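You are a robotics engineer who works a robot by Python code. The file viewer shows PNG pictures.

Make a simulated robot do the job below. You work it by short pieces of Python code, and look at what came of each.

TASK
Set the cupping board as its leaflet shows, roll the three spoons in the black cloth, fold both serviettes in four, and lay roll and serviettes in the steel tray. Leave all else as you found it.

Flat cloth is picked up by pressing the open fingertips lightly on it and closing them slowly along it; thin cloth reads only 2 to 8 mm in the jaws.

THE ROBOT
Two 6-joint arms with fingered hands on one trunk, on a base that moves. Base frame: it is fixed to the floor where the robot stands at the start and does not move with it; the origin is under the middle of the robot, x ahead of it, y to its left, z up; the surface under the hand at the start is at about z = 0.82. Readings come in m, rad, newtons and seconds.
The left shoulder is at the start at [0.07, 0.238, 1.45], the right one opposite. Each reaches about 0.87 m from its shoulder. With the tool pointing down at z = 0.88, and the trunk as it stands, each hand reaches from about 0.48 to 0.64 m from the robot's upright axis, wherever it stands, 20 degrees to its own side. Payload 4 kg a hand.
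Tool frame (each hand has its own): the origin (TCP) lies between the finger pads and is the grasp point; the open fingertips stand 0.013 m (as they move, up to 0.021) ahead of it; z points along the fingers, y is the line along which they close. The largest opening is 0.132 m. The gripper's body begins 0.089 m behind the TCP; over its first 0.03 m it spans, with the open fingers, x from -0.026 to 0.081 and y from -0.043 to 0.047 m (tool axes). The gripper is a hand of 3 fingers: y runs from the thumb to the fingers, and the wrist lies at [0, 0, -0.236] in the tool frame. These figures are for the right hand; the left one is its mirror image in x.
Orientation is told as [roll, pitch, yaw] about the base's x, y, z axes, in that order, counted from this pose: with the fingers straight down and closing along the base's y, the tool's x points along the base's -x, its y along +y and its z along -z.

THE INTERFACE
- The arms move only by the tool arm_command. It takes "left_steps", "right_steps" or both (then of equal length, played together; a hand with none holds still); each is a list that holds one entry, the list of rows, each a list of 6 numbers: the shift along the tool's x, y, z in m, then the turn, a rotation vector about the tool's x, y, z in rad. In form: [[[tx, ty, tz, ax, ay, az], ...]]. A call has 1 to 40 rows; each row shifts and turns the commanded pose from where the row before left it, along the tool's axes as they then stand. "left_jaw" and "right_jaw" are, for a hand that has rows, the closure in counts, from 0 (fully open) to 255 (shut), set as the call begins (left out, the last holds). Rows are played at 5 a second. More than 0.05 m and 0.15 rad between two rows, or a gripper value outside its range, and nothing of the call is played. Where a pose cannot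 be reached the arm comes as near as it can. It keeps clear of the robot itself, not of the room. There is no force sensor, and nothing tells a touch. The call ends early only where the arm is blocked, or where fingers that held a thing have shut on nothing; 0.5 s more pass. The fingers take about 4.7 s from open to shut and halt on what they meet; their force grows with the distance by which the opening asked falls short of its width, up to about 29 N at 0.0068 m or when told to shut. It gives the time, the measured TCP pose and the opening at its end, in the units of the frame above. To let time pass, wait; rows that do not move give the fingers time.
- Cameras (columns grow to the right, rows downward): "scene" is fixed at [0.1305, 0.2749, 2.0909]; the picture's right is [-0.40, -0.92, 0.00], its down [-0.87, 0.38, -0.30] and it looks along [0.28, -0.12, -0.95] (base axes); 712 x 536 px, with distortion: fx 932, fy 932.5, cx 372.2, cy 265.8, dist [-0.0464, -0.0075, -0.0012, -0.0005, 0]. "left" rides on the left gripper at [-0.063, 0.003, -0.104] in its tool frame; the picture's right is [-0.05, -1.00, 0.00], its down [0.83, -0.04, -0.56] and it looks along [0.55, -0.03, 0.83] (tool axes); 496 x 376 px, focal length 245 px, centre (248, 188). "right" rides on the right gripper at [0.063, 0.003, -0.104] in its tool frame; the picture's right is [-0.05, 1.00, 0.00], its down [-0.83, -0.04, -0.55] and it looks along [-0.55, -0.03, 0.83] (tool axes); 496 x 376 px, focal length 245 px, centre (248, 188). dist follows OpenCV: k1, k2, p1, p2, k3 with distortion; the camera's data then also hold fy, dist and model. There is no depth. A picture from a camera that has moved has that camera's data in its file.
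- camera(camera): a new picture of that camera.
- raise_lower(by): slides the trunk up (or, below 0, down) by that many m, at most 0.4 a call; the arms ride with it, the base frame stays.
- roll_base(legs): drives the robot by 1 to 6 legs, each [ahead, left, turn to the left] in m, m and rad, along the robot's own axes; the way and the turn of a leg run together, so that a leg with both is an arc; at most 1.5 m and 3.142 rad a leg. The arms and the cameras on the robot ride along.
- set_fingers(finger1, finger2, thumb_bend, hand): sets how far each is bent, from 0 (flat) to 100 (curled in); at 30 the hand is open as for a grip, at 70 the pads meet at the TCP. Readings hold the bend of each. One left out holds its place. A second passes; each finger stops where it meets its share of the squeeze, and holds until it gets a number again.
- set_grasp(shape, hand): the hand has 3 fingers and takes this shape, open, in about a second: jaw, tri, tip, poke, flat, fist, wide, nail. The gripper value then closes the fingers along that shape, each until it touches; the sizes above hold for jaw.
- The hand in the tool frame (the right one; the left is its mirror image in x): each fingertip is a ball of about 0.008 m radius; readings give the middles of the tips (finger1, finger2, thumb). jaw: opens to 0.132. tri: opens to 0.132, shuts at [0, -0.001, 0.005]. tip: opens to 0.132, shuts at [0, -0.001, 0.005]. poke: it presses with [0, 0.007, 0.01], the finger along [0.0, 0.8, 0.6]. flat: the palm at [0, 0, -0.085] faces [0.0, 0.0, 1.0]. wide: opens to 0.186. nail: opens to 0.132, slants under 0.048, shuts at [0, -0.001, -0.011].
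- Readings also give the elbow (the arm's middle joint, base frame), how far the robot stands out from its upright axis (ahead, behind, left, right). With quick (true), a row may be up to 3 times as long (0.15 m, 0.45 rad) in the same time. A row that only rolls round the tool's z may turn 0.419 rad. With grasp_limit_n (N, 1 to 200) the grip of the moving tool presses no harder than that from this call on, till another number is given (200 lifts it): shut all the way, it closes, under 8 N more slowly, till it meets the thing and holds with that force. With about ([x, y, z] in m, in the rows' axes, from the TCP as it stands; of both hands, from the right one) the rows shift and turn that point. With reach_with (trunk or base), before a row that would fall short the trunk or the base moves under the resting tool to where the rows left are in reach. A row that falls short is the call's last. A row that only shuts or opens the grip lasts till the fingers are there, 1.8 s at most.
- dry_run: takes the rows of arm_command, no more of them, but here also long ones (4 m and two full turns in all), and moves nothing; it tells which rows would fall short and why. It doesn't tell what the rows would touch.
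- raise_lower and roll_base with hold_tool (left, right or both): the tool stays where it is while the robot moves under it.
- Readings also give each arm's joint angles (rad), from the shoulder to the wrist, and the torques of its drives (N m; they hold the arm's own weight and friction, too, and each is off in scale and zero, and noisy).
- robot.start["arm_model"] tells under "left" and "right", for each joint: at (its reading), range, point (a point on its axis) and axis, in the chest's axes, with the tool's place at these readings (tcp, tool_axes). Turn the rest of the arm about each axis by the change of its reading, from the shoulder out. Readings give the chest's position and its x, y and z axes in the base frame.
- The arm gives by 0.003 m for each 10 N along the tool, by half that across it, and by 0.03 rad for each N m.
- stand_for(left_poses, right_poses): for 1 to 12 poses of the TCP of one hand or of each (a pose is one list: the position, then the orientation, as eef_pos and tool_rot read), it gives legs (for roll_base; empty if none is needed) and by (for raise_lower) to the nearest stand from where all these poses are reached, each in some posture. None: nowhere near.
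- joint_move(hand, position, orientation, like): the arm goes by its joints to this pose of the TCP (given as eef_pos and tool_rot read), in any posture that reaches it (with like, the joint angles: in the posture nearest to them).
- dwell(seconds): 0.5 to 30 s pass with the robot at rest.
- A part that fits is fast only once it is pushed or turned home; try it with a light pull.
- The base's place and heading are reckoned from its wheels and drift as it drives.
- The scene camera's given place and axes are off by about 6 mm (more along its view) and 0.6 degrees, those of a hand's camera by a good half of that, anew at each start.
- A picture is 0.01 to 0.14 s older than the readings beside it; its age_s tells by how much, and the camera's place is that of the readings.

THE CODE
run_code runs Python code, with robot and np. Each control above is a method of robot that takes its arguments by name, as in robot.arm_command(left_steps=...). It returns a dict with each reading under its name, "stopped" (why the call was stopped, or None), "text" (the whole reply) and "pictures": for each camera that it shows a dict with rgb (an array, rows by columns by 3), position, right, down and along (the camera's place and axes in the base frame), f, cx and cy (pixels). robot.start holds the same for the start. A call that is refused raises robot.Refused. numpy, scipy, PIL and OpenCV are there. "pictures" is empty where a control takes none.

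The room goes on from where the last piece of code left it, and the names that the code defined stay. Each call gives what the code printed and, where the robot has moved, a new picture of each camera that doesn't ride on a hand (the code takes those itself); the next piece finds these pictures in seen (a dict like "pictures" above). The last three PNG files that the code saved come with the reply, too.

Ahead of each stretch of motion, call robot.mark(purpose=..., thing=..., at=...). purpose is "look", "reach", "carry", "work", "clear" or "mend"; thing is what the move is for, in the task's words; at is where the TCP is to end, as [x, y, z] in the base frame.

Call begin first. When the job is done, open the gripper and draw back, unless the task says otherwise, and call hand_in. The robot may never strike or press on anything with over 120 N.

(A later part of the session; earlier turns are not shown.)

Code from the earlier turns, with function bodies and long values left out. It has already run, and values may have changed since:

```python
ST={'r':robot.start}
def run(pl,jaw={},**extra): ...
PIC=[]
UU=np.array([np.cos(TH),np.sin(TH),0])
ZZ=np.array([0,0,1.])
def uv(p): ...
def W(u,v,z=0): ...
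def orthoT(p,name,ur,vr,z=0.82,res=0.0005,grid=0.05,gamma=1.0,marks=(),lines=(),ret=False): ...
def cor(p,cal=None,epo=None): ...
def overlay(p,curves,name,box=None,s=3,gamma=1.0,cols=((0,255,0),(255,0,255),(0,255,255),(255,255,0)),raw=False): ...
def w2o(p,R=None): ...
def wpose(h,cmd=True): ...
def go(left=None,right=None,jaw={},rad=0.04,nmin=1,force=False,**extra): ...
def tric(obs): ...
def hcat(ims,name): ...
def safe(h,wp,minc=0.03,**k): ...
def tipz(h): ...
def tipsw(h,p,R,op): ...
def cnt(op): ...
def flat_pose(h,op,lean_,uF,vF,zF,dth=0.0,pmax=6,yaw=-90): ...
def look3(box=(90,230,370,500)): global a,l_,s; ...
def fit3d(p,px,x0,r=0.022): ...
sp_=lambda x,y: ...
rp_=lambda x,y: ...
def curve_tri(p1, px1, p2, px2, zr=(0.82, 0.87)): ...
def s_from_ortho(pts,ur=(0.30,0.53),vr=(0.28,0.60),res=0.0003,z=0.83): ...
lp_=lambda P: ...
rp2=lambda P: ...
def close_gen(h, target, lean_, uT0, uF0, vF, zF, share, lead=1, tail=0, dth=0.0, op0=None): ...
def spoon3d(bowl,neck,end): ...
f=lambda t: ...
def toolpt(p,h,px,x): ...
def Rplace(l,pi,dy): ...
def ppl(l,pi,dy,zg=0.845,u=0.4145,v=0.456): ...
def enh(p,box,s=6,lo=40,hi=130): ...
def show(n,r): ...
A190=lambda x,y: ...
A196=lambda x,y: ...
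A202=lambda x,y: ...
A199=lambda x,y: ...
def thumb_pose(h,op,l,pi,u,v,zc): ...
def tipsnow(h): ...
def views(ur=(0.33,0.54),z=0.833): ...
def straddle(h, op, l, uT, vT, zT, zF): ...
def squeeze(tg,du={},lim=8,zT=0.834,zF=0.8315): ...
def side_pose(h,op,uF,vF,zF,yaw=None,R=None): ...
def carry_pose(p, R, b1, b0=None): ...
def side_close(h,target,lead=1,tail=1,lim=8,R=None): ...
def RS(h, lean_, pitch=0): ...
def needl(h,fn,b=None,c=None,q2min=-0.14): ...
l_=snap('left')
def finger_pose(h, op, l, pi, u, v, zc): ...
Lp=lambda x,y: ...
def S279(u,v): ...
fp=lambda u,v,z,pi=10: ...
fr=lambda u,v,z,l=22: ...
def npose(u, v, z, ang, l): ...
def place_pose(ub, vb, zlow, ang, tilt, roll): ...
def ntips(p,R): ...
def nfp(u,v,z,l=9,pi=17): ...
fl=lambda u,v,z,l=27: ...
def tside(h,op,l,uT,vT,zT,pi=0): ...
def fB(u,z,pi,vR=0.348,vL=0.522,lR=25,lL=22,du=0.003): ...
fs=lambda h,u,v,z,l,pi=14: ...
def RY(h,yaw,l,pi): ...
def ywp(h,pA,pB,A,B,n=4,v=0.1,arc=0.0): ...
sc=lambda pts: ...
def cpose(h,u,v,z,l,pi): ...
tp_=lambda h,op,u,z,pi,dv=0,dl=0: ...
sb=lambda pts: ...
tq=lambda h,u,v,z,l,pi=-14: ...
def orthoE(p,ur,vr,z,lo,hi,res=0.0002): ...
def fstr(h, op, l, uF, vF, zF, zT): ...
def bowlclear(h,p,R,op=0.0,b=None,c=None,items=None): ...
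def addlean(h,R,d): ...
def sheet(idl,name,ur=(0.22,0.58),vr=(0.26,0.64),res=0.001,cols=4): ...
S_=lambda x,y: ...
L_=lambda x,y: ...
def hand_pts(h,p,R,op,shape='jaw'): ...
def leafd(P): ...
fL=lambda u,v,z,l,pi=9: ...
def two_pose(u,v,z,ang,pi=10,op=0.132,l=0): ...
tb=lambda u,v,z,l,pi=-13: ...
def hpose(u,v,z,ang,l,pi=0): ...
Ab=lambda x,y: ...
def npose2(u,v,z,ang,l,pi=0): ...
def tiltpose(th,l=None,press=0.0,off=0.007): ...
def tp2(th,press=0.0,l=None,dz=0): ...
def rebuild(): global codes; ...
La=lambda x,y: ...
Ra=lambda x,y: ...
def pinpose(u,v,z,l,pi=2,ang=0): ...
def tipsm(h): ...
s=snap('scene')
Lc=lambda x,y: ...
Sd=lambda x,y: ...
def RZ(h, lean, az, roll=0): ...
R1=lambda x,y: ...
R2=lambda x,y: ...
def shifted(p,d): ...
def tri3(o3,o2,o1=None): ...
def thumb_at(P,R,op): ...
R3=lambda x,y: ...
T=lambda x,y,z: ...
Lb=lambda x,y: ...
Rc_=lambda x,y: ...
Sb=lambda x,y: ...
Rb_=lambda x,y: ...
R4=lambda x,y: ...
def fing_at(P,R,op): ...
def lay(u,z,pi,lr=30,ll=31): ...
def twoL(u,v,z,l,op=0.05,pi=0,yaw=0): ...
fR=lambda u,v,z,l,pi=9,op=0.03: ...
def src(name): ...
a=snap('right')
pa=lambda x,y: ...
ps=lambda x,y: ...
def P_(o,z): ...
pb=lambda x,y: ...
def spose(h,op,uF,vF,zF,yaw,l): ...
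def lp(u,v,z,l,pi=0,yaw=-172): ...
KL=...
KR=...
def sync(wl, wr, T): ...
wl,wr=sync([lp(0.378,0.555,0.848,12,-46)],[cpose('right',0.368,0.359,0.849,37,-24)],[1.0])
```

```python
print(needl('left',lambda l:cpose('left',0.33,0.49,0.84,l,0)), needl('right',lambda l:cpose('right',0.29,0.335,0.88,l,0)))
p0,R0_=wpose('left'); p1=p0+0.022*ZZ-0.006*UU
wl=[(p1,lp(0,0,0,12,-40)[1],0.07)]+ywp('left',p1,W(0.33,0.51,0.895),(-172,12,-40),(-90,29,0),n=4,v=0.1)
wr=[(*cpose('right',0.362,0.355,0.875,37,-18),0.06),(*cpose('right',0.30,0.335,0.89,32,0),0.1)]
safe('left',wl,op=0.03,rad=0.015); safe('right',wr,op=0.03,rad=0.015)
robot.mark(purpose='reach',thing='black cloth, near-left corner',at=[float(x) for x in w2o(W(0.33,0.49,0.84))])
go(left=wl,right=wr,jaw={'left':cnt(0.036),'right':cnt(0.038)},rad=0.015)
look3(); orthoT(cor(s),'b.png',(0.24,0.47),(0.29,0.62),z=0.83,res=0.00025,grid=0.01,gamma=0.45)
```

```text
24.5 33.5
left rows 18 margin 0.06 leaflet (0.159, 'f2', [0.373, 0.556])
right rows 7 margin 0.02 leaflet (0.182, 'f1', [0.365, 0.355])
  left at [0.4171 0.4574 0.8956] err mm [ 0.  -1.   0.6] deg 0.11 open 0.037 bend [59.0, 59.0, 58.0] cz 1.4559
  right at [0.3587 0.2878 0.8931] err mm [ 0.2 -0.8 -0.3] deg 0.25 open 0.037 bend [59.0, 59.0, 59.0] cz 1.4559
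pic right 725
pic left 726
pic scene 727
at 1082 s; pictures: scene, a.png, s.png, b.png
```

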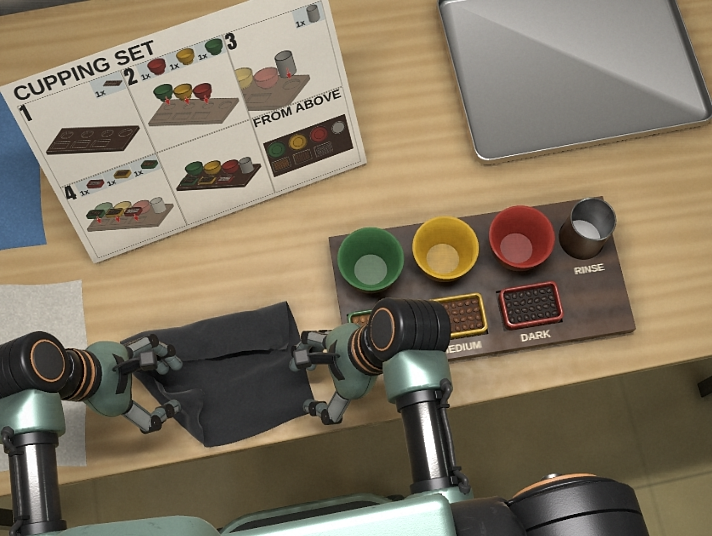

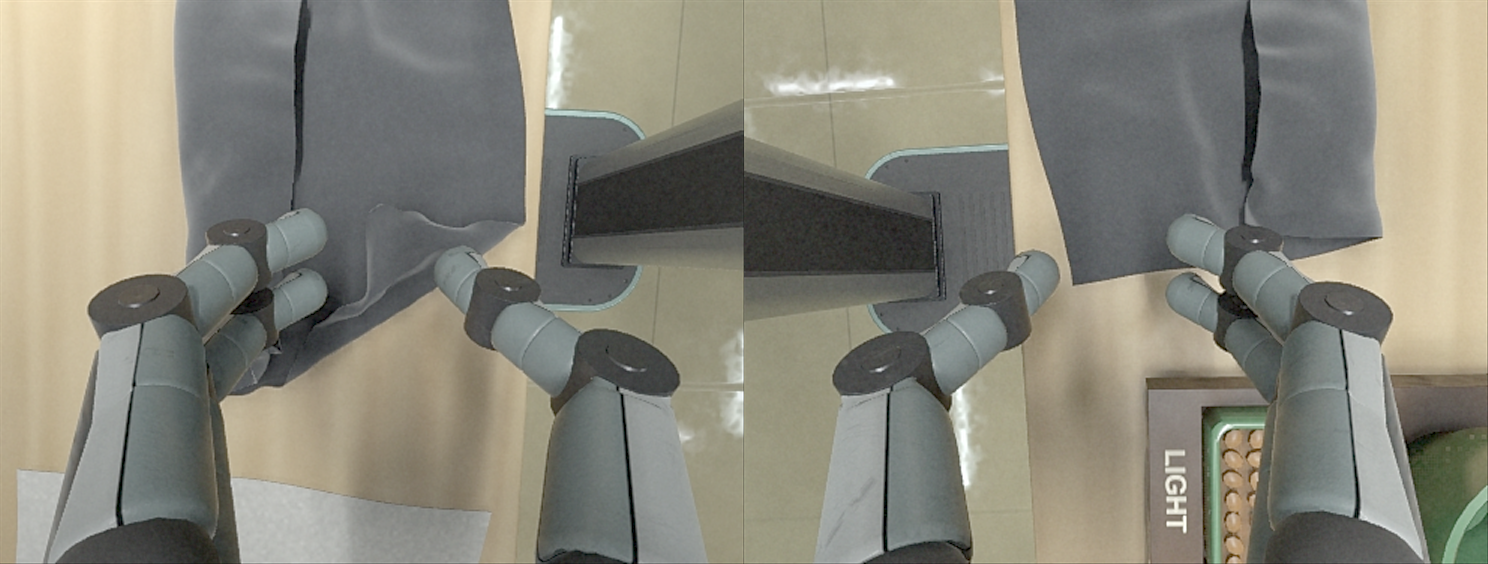

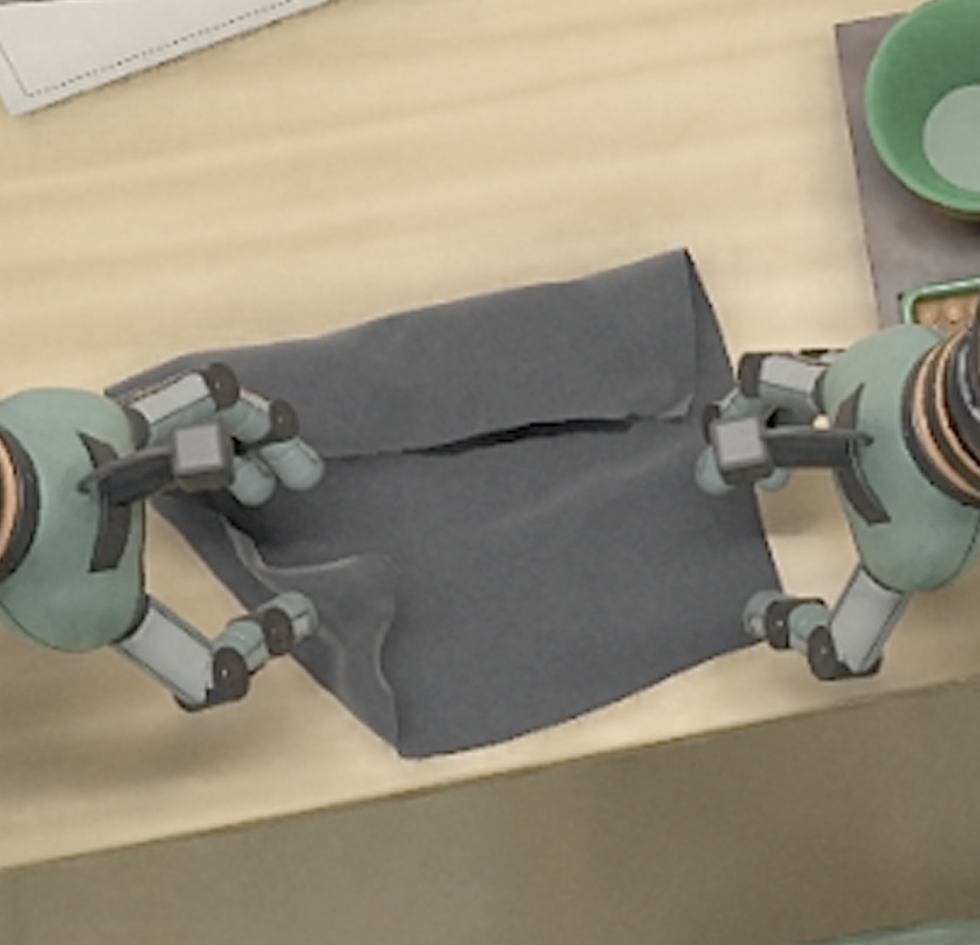

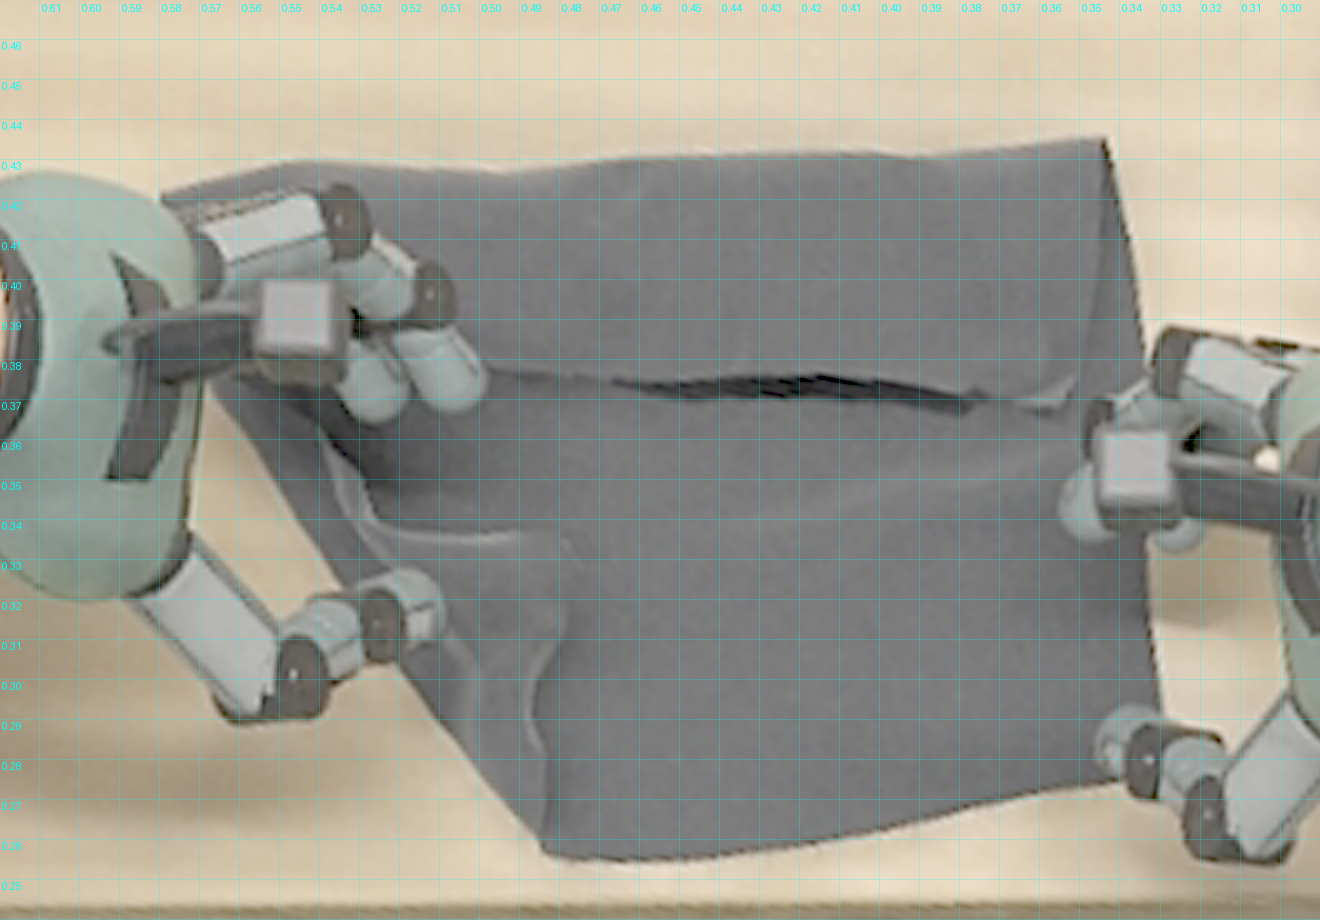

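```python
src('curve_tri')
i0=overlay(l_,[],None,box=(190,110,370,270),s=5,gamma=0.42)
i1=overlay(PIC[718],[],None,box=(140,350,230,455),s=7.6,gamma=0.42)
hcat([i0,i1],'a.png')
overlay(PIC[723],[],'b.png',box=(0,0,330,200),s=4,gamma=0.42)
```

```text
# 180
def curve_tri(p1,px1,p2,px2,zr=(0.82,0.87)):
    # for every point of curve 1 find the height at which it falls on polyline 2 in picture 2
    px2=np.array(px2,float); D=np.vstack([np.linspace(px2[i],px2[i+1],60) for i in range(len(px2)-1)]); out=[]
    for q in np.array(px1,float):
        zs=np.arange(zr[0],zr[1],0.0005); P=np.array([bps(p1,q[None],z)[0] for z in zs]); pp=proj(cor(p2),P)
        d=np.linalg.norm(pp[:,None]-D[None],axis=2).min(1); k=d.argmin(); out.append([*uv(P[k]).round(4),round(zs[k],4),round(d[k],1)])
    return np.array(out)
at 1082 s; pictures: a.png, b.png
```

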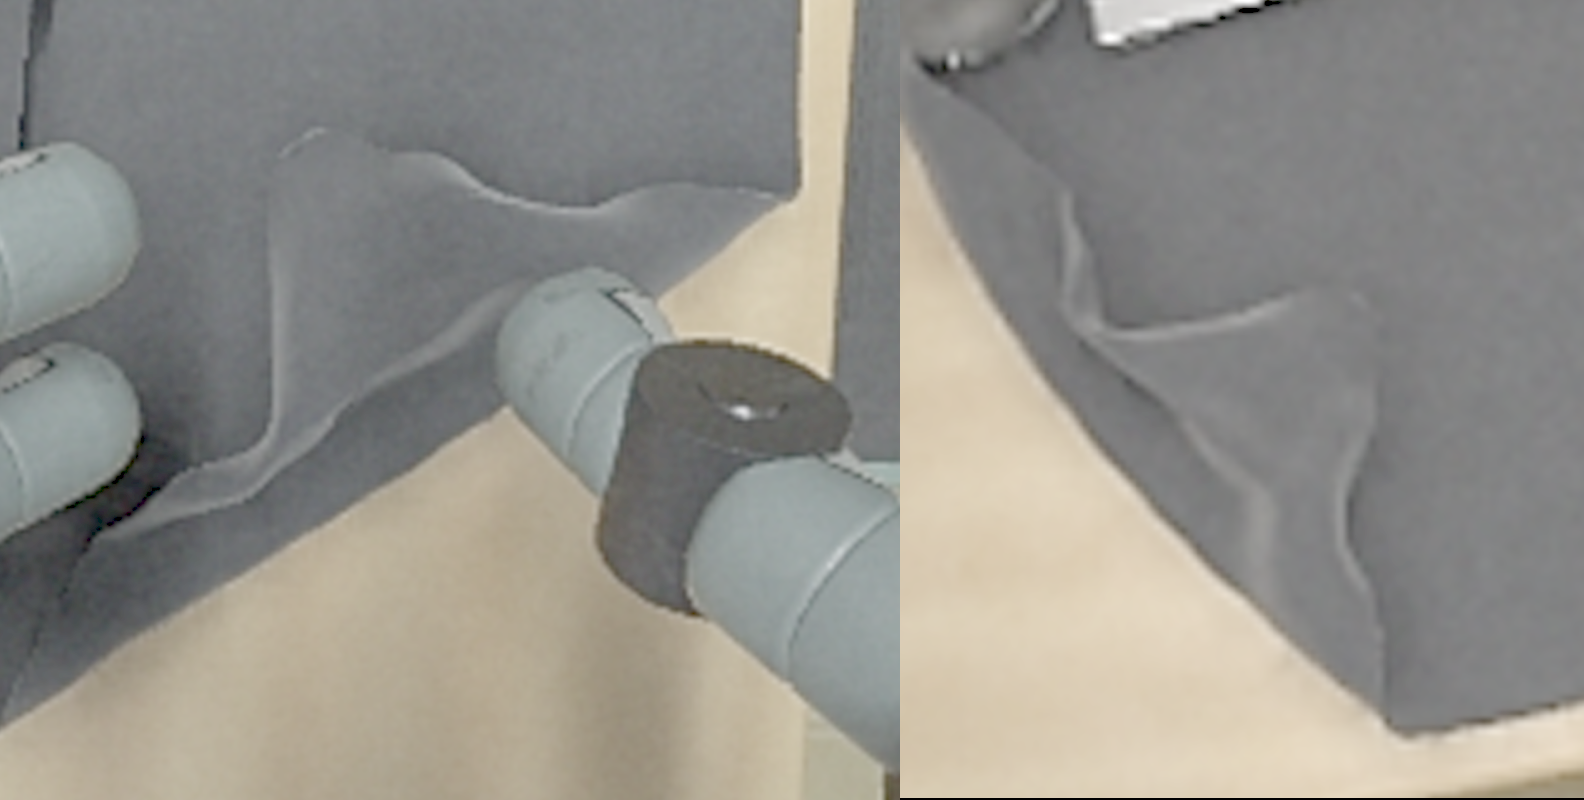

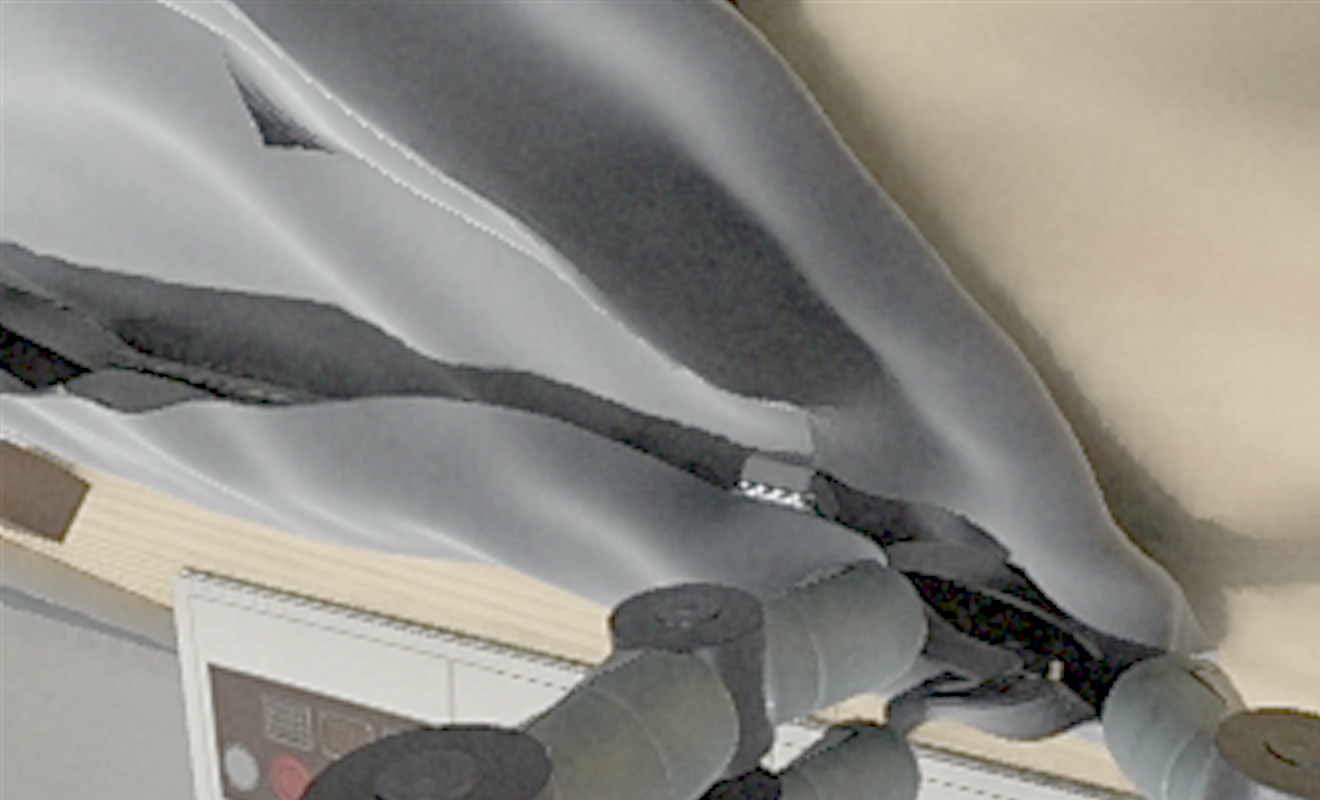

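```python
qa=lambda x,y:(l_,190+x/5,110+y/5); qs=lambda x,y:(PIC[718],140+(x-900)/7.6,350+y/7.6); qb=lambda x,y:(PIC[723],x/4,y/4)
show('tip',tric([qa(320,128),qs(1365,300)])); show('tip+b',tric([qa(320,128),qs(1365,300),qb(266,146)]))
show('kink',tric([qa(265,450),qs(1105,325)])); show('kink2',tric([qa(95,540),qs(1062,190)]))
show('notch',tric([qa(575,210),qs(1335,515)])); show('hump',tric([qa(440,155),qs(1378,400)])); show('ridge',tric([qa(505,295),qs(1255,490)]))
show('foldend',tric([qa(800,192),qs(1400,735)]))
e1=np.array([qa(*p)[1:] for p in ((280,160),(270,220),(272,300),(272,380),(265,440))]); e2=np.array([qs(*p)[1:] for p in ((1340,287),(1290,296),(1230,316),(1160,328),(1105,325))])
print(curve_tri(l_,e1,PIC[718],e2))
print('NR right cam',P_(Ra(1073,284),0.8205))
```

```text
tip [0.3305 0.4776] 0.8393 [0.0016 0.0016]
tip+b [0.3317 0.478 ] 0.8275 [0.0029 0.0025 0.0011]
kink [0.3356 0.524 ] 0.8397 [0.0014 0.0014]
kink2 [0.3515 0.5234] 0.8899 [0.0057 0.0057]
notch [0.2935 0.4877] 0.8429 [0.0014 0.0014]
hump [0.3128 0.4793] 0.8352 [0.0025 0.0025]
ridge [0.3016 0.5009] 0.8392 [0.0006 0.0006]
foldend [0.2555 0.4832] 0.8301 [0.0007 0.0007]
[[0.3349 0.4835 0.8395 0.    ]
 [0.3359 0.4918 0.834  0.1   ]
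 [0.3351 0.5036 0.831  0.    ]
 [0.3347 0.5154 0.836  0.    ]
 [0.3354 0.5238 0.8405 1.    ]]
NR right cam [0.2763 0.3286]
at 1082 s; pictures: none, as the robot has not moved
```

```python
src('finger_pose')
lN=needl('left',lambda l:finger_pose('left',0.0,l,10,0.318,0.503,0.8308)); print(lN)
LN=lN+2
print([np.round([*uv(t),t[2]],4).tolist() for t in tipsw('left',*finger_pose('left',0.03,LN,10,0.349,0.503,0.8308),0.03)])
wl=[(*finger_pose('left',0.03,LN,10,0.350,0.503,0.85),0.08),(*finger_pose('left',0.03,LN,10,0.349,0.503,0.8308),0.03)]
go(left=wl,jaw={'left':cnt(0.03)},rad=0.006)
look3(); print(tipsm('left'))
```

```text
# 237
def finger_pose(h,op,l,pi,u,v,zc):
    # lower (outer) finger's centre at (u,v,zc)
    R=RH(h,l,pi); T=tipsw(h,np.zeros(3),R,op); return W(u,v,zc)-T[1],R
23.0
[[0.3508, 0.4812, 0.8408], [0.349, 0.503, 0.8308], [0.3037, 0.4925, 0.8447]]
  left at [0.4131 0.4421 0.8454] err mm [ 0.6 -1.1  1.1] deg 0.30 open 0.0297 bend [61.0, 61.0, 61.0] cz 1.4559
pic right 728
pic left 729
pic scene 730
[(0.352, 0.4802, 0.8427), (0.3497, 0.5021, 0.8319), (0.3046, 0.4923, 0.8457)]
at 1084 s; pictures: scene, a.png, s.png
```

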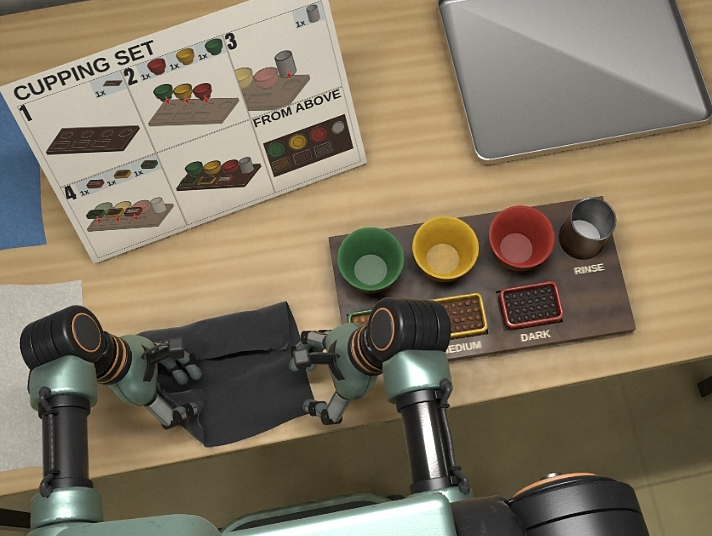

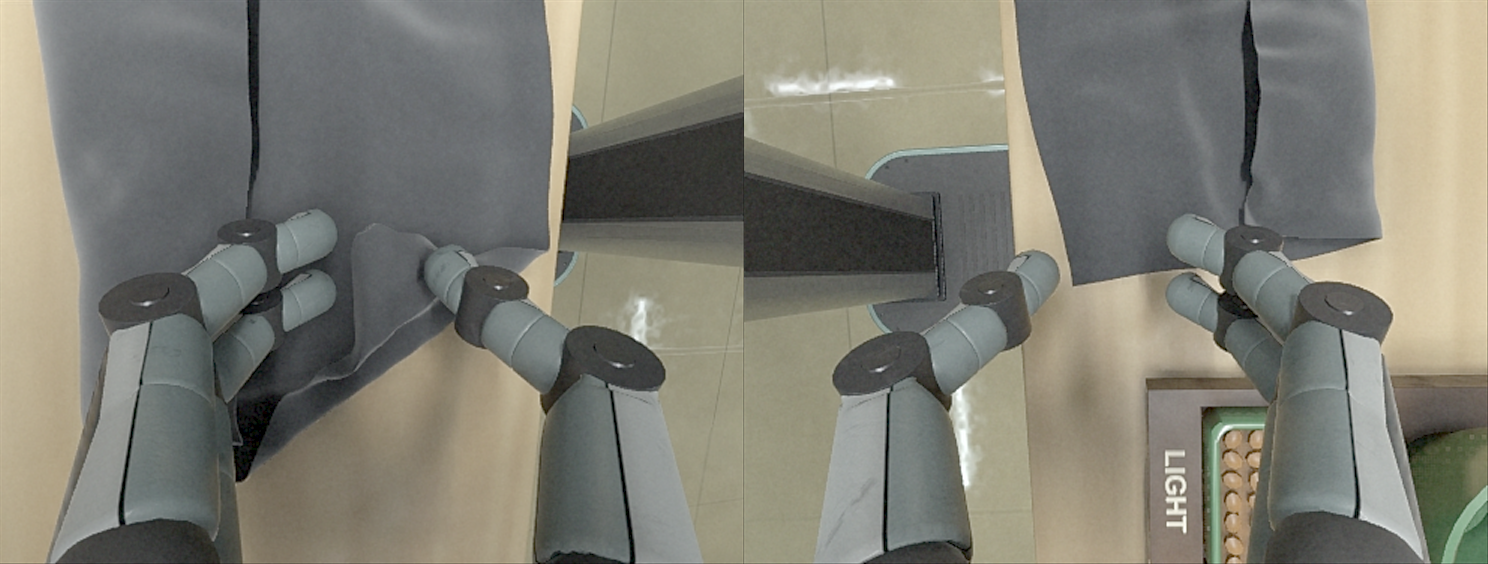

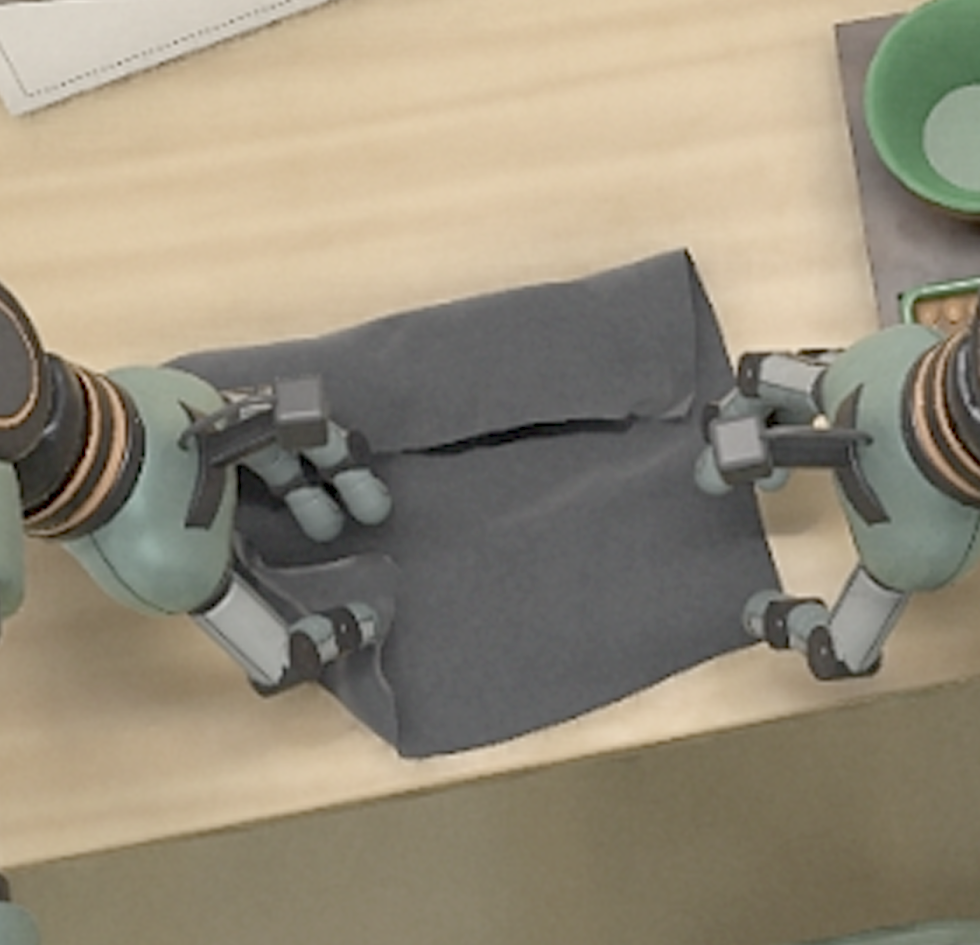

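```python
robot.mark(purpose='work',thing='black cloth, near-left corner',at=[float(x) for x in w2o(W(0.275,0.57,0.845))])
o0=ST['r']['left_opening']; n=int(np.ceil(o0/0.0056))+2; seq=[]
for k in range(1,n+1):
    op=max(0,o0-0.0056*(k+0.5)); f=1-op/o0
    seq.append(w2o(*finger_pose('left',op,LN,10-8*f,0.349-0.026*f,0.504,0.8299)))
run({'left':seq},{'left':255},grasp_limit_n=8)
look3(); print(tipsm('left'))
```

```text
left at [0.4011 0.4457 0.8411] err mm [ 0.9 -0.5  1.3] deg 0.35 open 0.0 bend [71.0, 71.0, 70.0] cz 1.4559
pic right 731
pic left 732
pic scene 733
[(0.3217, 0.4815, 0.8408), (0.3192, 0.5029, 0.8301), (0.3128, 0.4933, 0.8365)]
at 1086 s; pictures: scene, a.png, s.png
```

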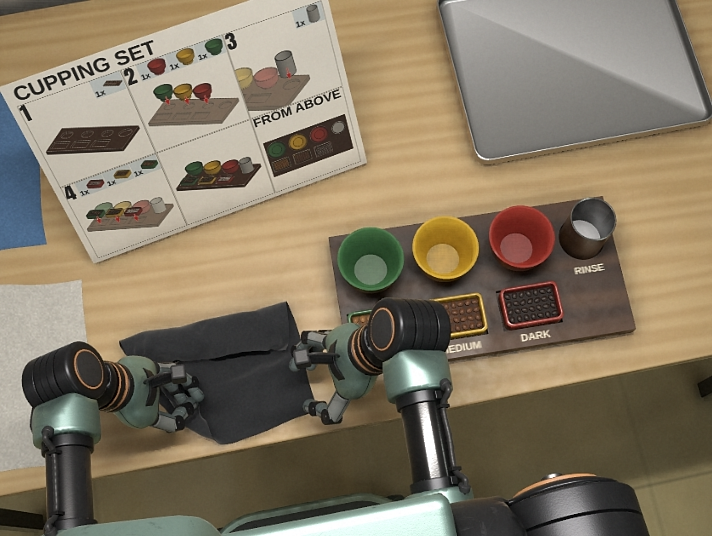

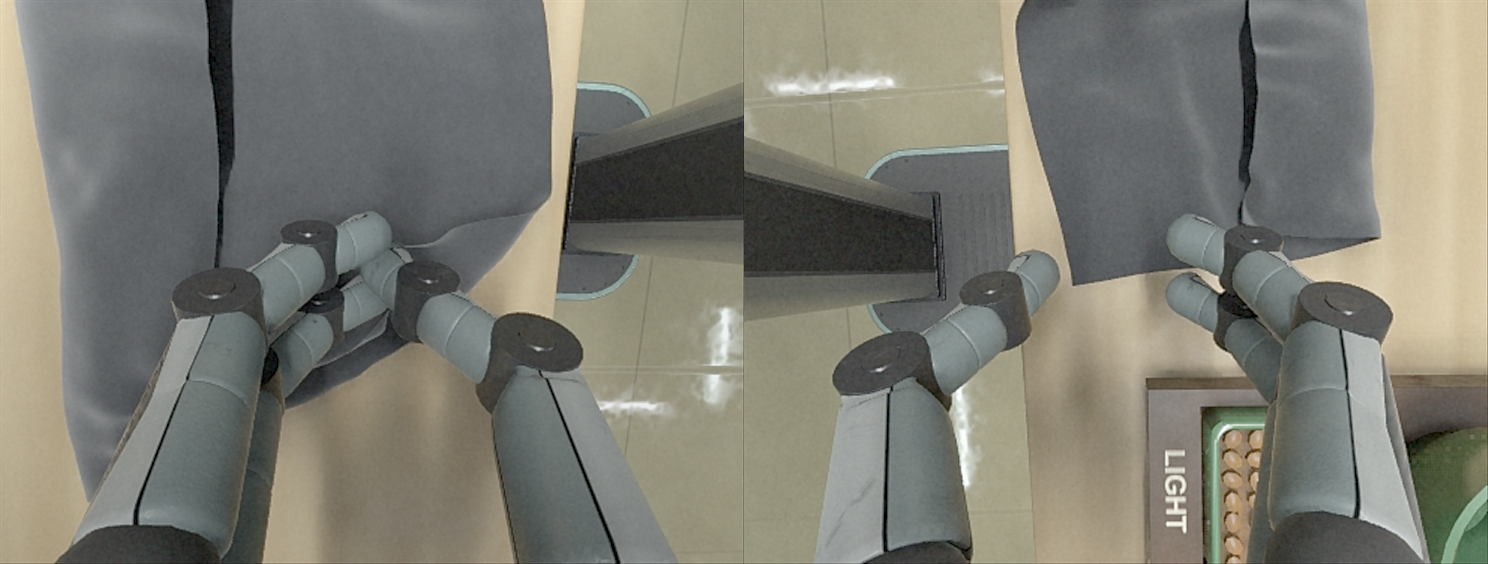

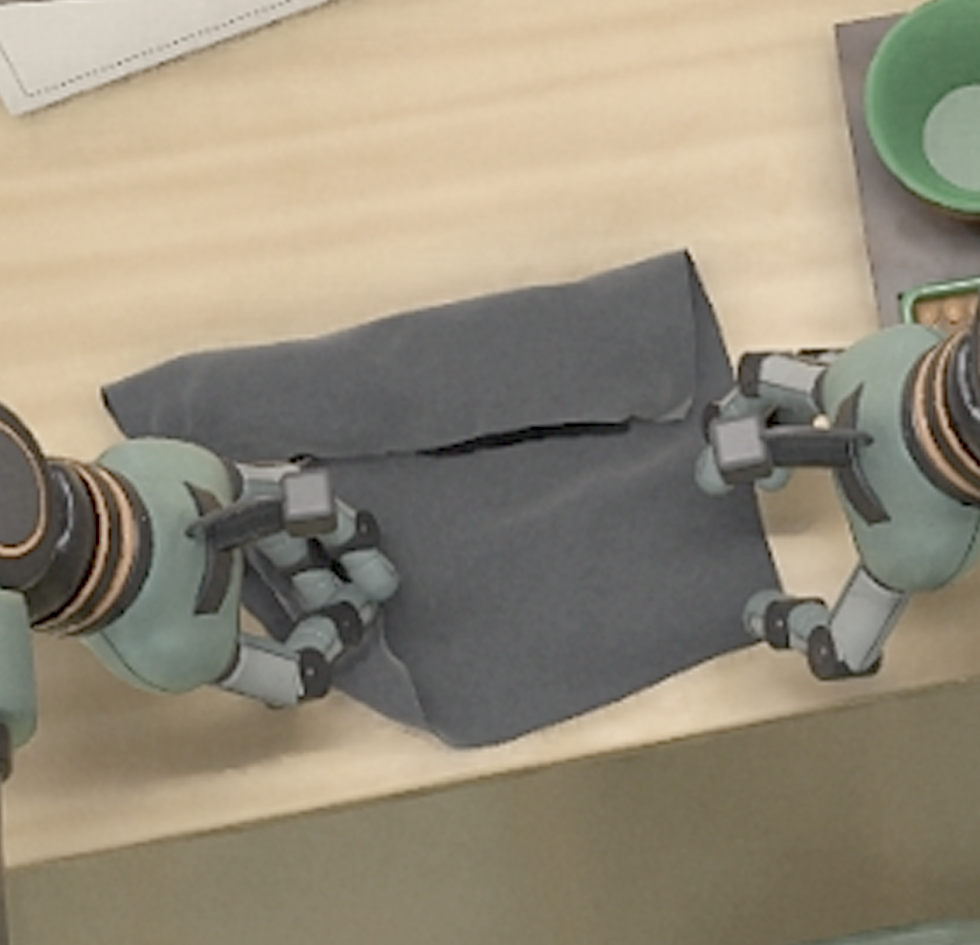

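```python
wl=[(*cpose('left',0.312,0.497,0.855,25,2),0.04),(*cpose('left',0.300,0.525,0.868,24,0),0.05)]
go(left=wl,rad=0.008)
look3(); print(tipsm('left'))
```

```text
left at [0.39   0.4792 0.8728] err mm [-0.2 -0.5  1.1] deg 0.21 open 0.0 bend [71.0, 72.0, 70.0] cz 1.4559
pic right 734
pic left 735
pic scene 736
[(0.3037, 0.5129, 0.8732), (0.3034, 0.5348, 0.8637), (0.2947, 0.5245, 0.8695)]
at 1089 s; pictures: scene, a.png, s.png
```

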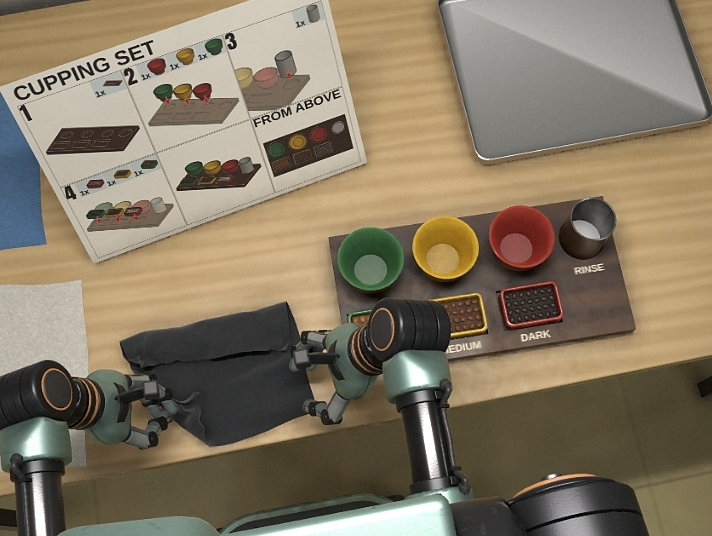

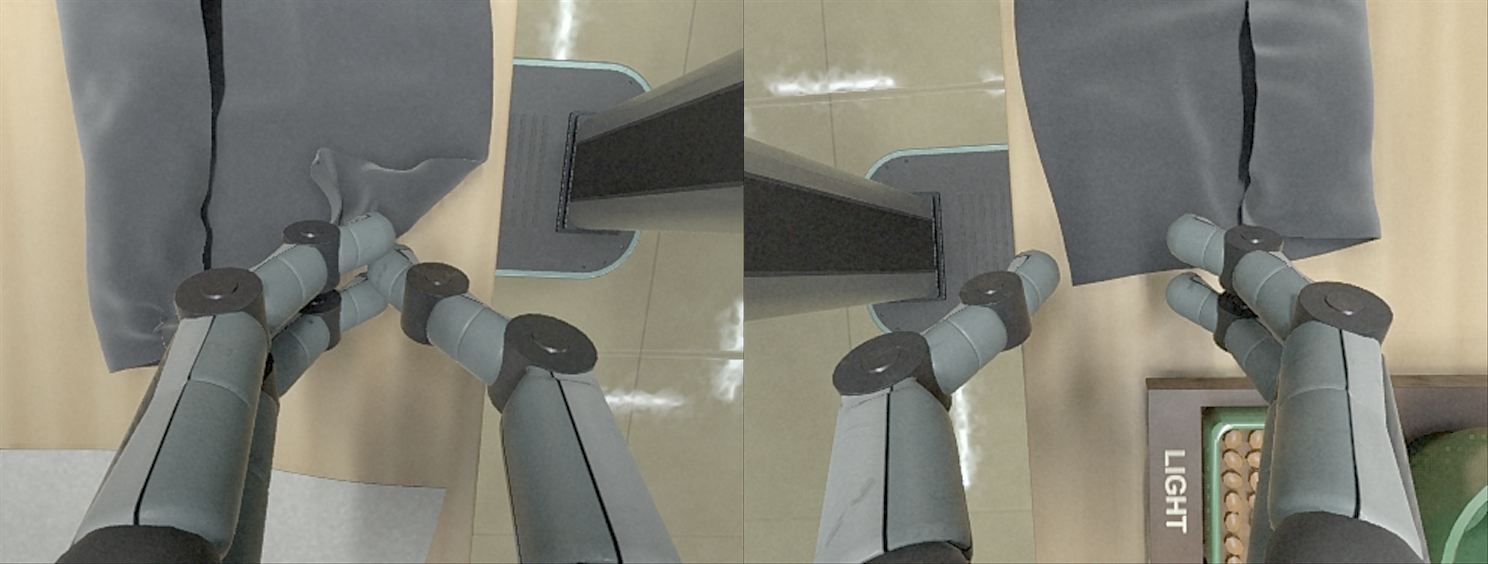

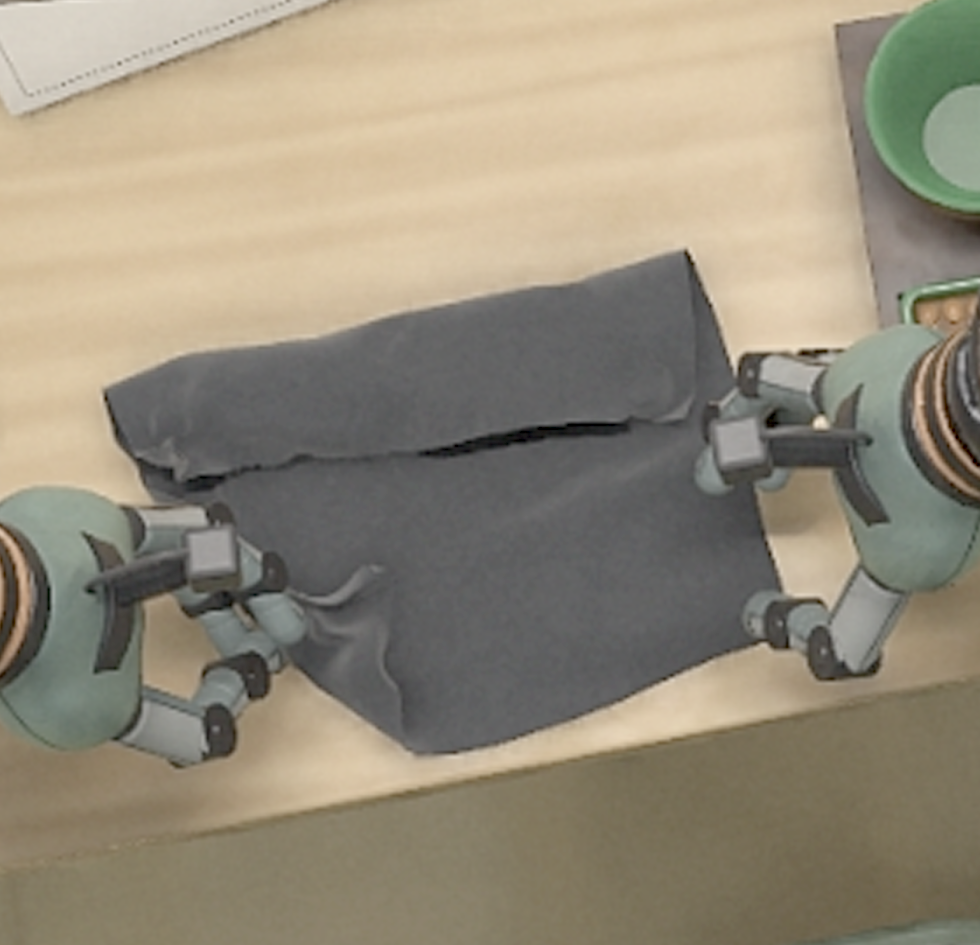

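```python
i0=overlay(l_,[],None,box=(190,80,340,190),s=6,gamma=0.42)
i1=overlay(s,[],None,box=(160,380,220,455),s=8.8,gamma=0.42)
hcat([i0,i1],'a.png')
```

```text
at 1089 s; pictures: a.png
```

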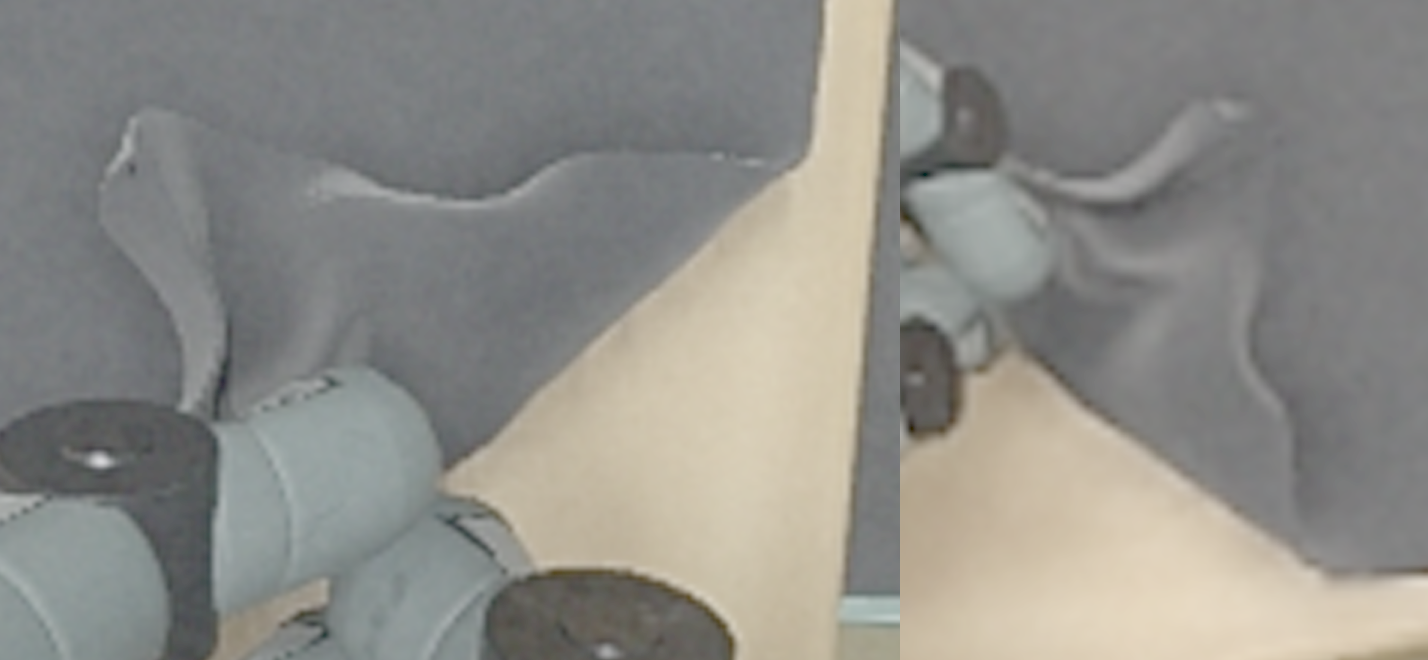

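```python
qa=lambda x,y:(l_,190+x/6,80+y/6); qs=lambda x,y:(s,160+(x-900)/8.8,380+y/8.8)
show('tip',tric([qa(150,110),qs(1240,108)])); show('notch',tric([qa(480,205),qs(1240,345)])); show('r',tric([qa(222,345),qs(1125,200)]))
uT,vT=0.296,0.497
print(needl('left',lambda l:straddle('left',0.0,l,uT,vT,0.829,0.8295)))
LN=25
wl=[(*straddle('left',0.034,LN,uT,vT+0.002,0.856,0.8565),0.035),(*straddle('left',0.034,LN,uT,vT,0.838,0.8385),0.04),(*straddle('left',0.034,LN,uT,vT,0.8295,0.8297),0.02)]
robot.mark(purpose='mend',thing='black cloth, near-left corner (pinch missed)',at=[float(x) for x in w2o(wl[-1][0])])
go(left=wl,jaw={'left':cnt(0.034)},rad=0.006,nmin=8)
look3(); print(tipsm('left'))
```

```text
tip [0.3264 0.4807] 0.8407 [0.002 0.002]
notch [0.292  0.4871] 0.836 [0.0016 0.0016]
r [0.3188 0.5024] 0.828 [0.0015 0.0015]
24.5
  left at [0.4068 0.4479 0.8388] err mm [ 0.1 -0.8  2.5] deg 0.31 open 0.0341 bend [60.0, 60.0, 60.0] cz 1.456
pic right 737
pic left 738
pic scene 739
[(0.3464, 0.4847, 0.8423), (0.3476, 0.5075, 0.8324), (0.2973, 0.4959, 0.8322)]
at 1092 s; pictures: scene, a.png, s.png
```

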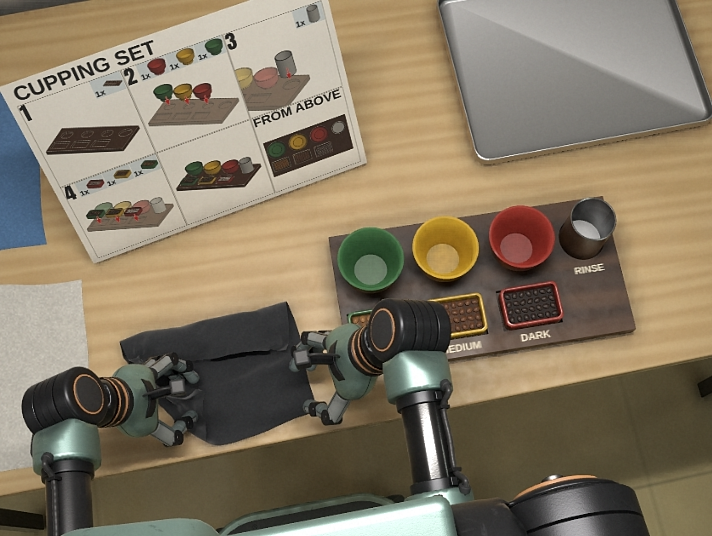

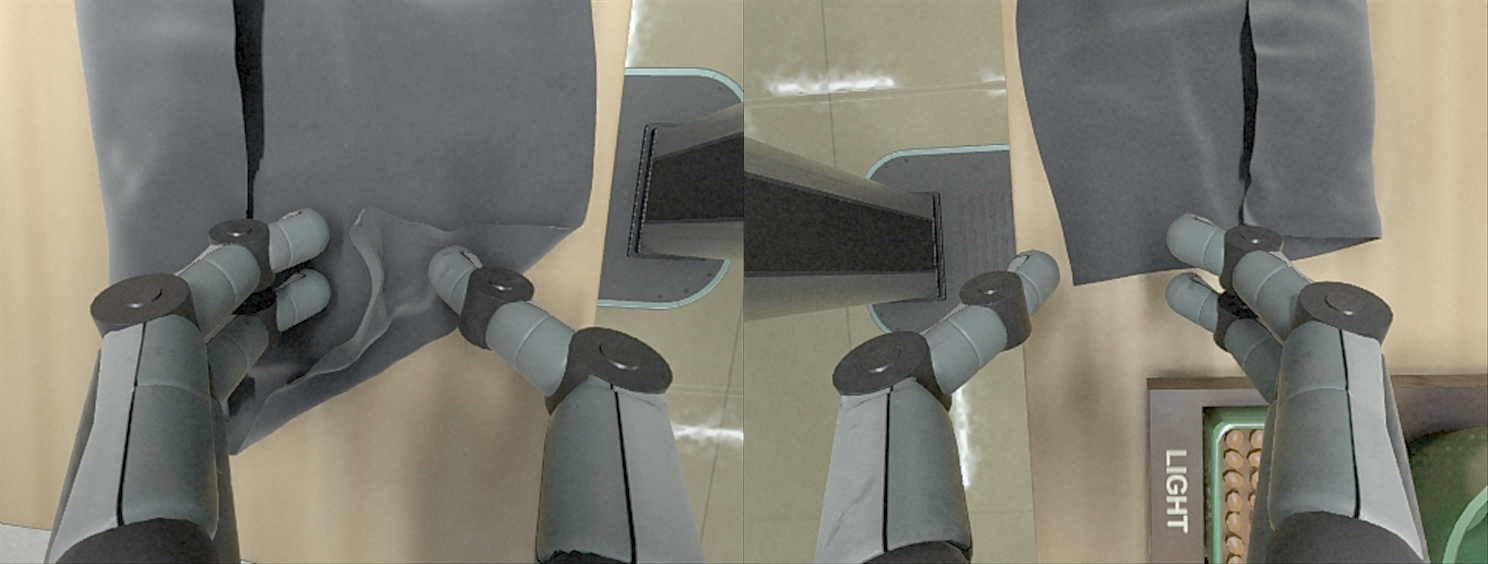

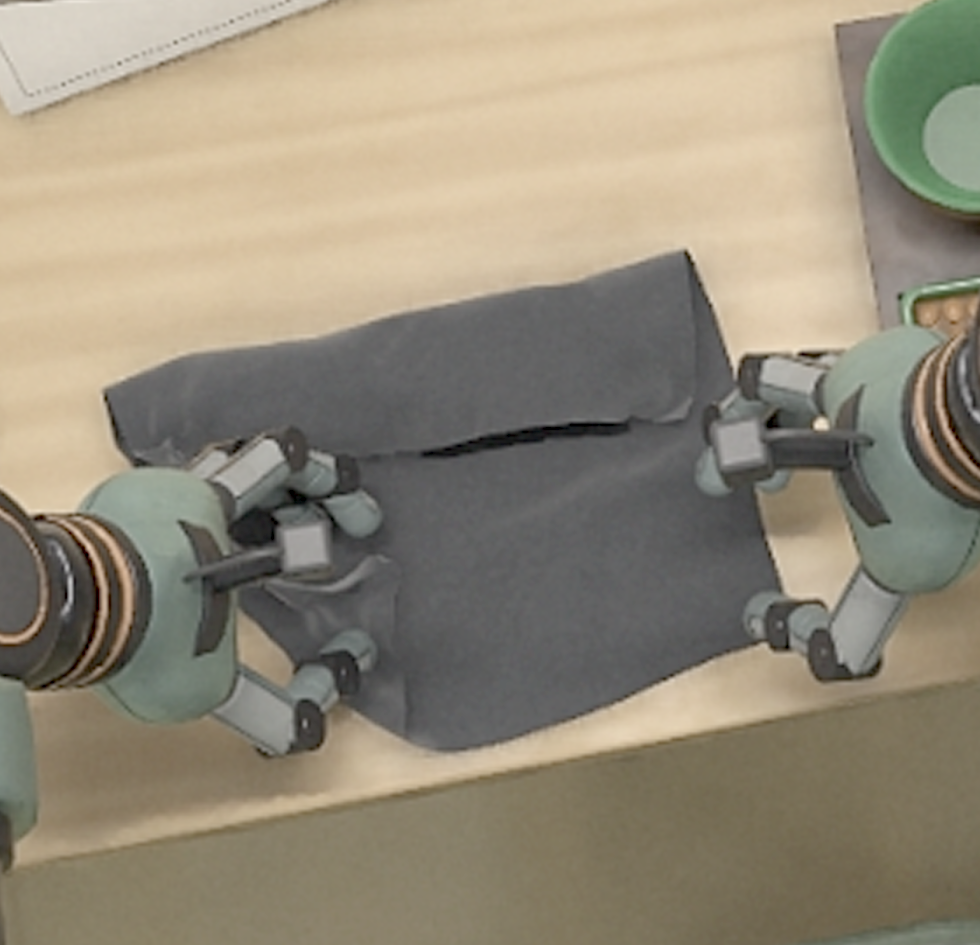

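```python
o0=ST['r']['left_opening']; n=int(np.ceil(o0/0.0056))+2; seq=[]
for k in range(1,n+1):
    op=max(0,o0-0.0056*(k+0.5)); f=1-op/o0
    seq.append(w2o(*straddle('left',op,LN+1.5*f,uT+0.002*f,vT,0.8295,0.8288+0.0012*f)))
run({'left':seq},{'left':255},grasp_limit_n=8)
look3(); print(tipsm('left'))
```

```text
left at [0.391  0.4507 0.8382] err mm [ 0.4 -0.8  1.9] deg 0.23 open 0.0 bend [71.0, 71.0, 70.0] cz 1.4559
pic right 740
pic left 741
pic scene 742
[(0.3089, 0.485, 0.8393), (0.3143, 0.5068, 0.8297), (0.3031, 0.4955, 0.8335)]
at 1095 s; pictures: scene, a.png, s.png
```

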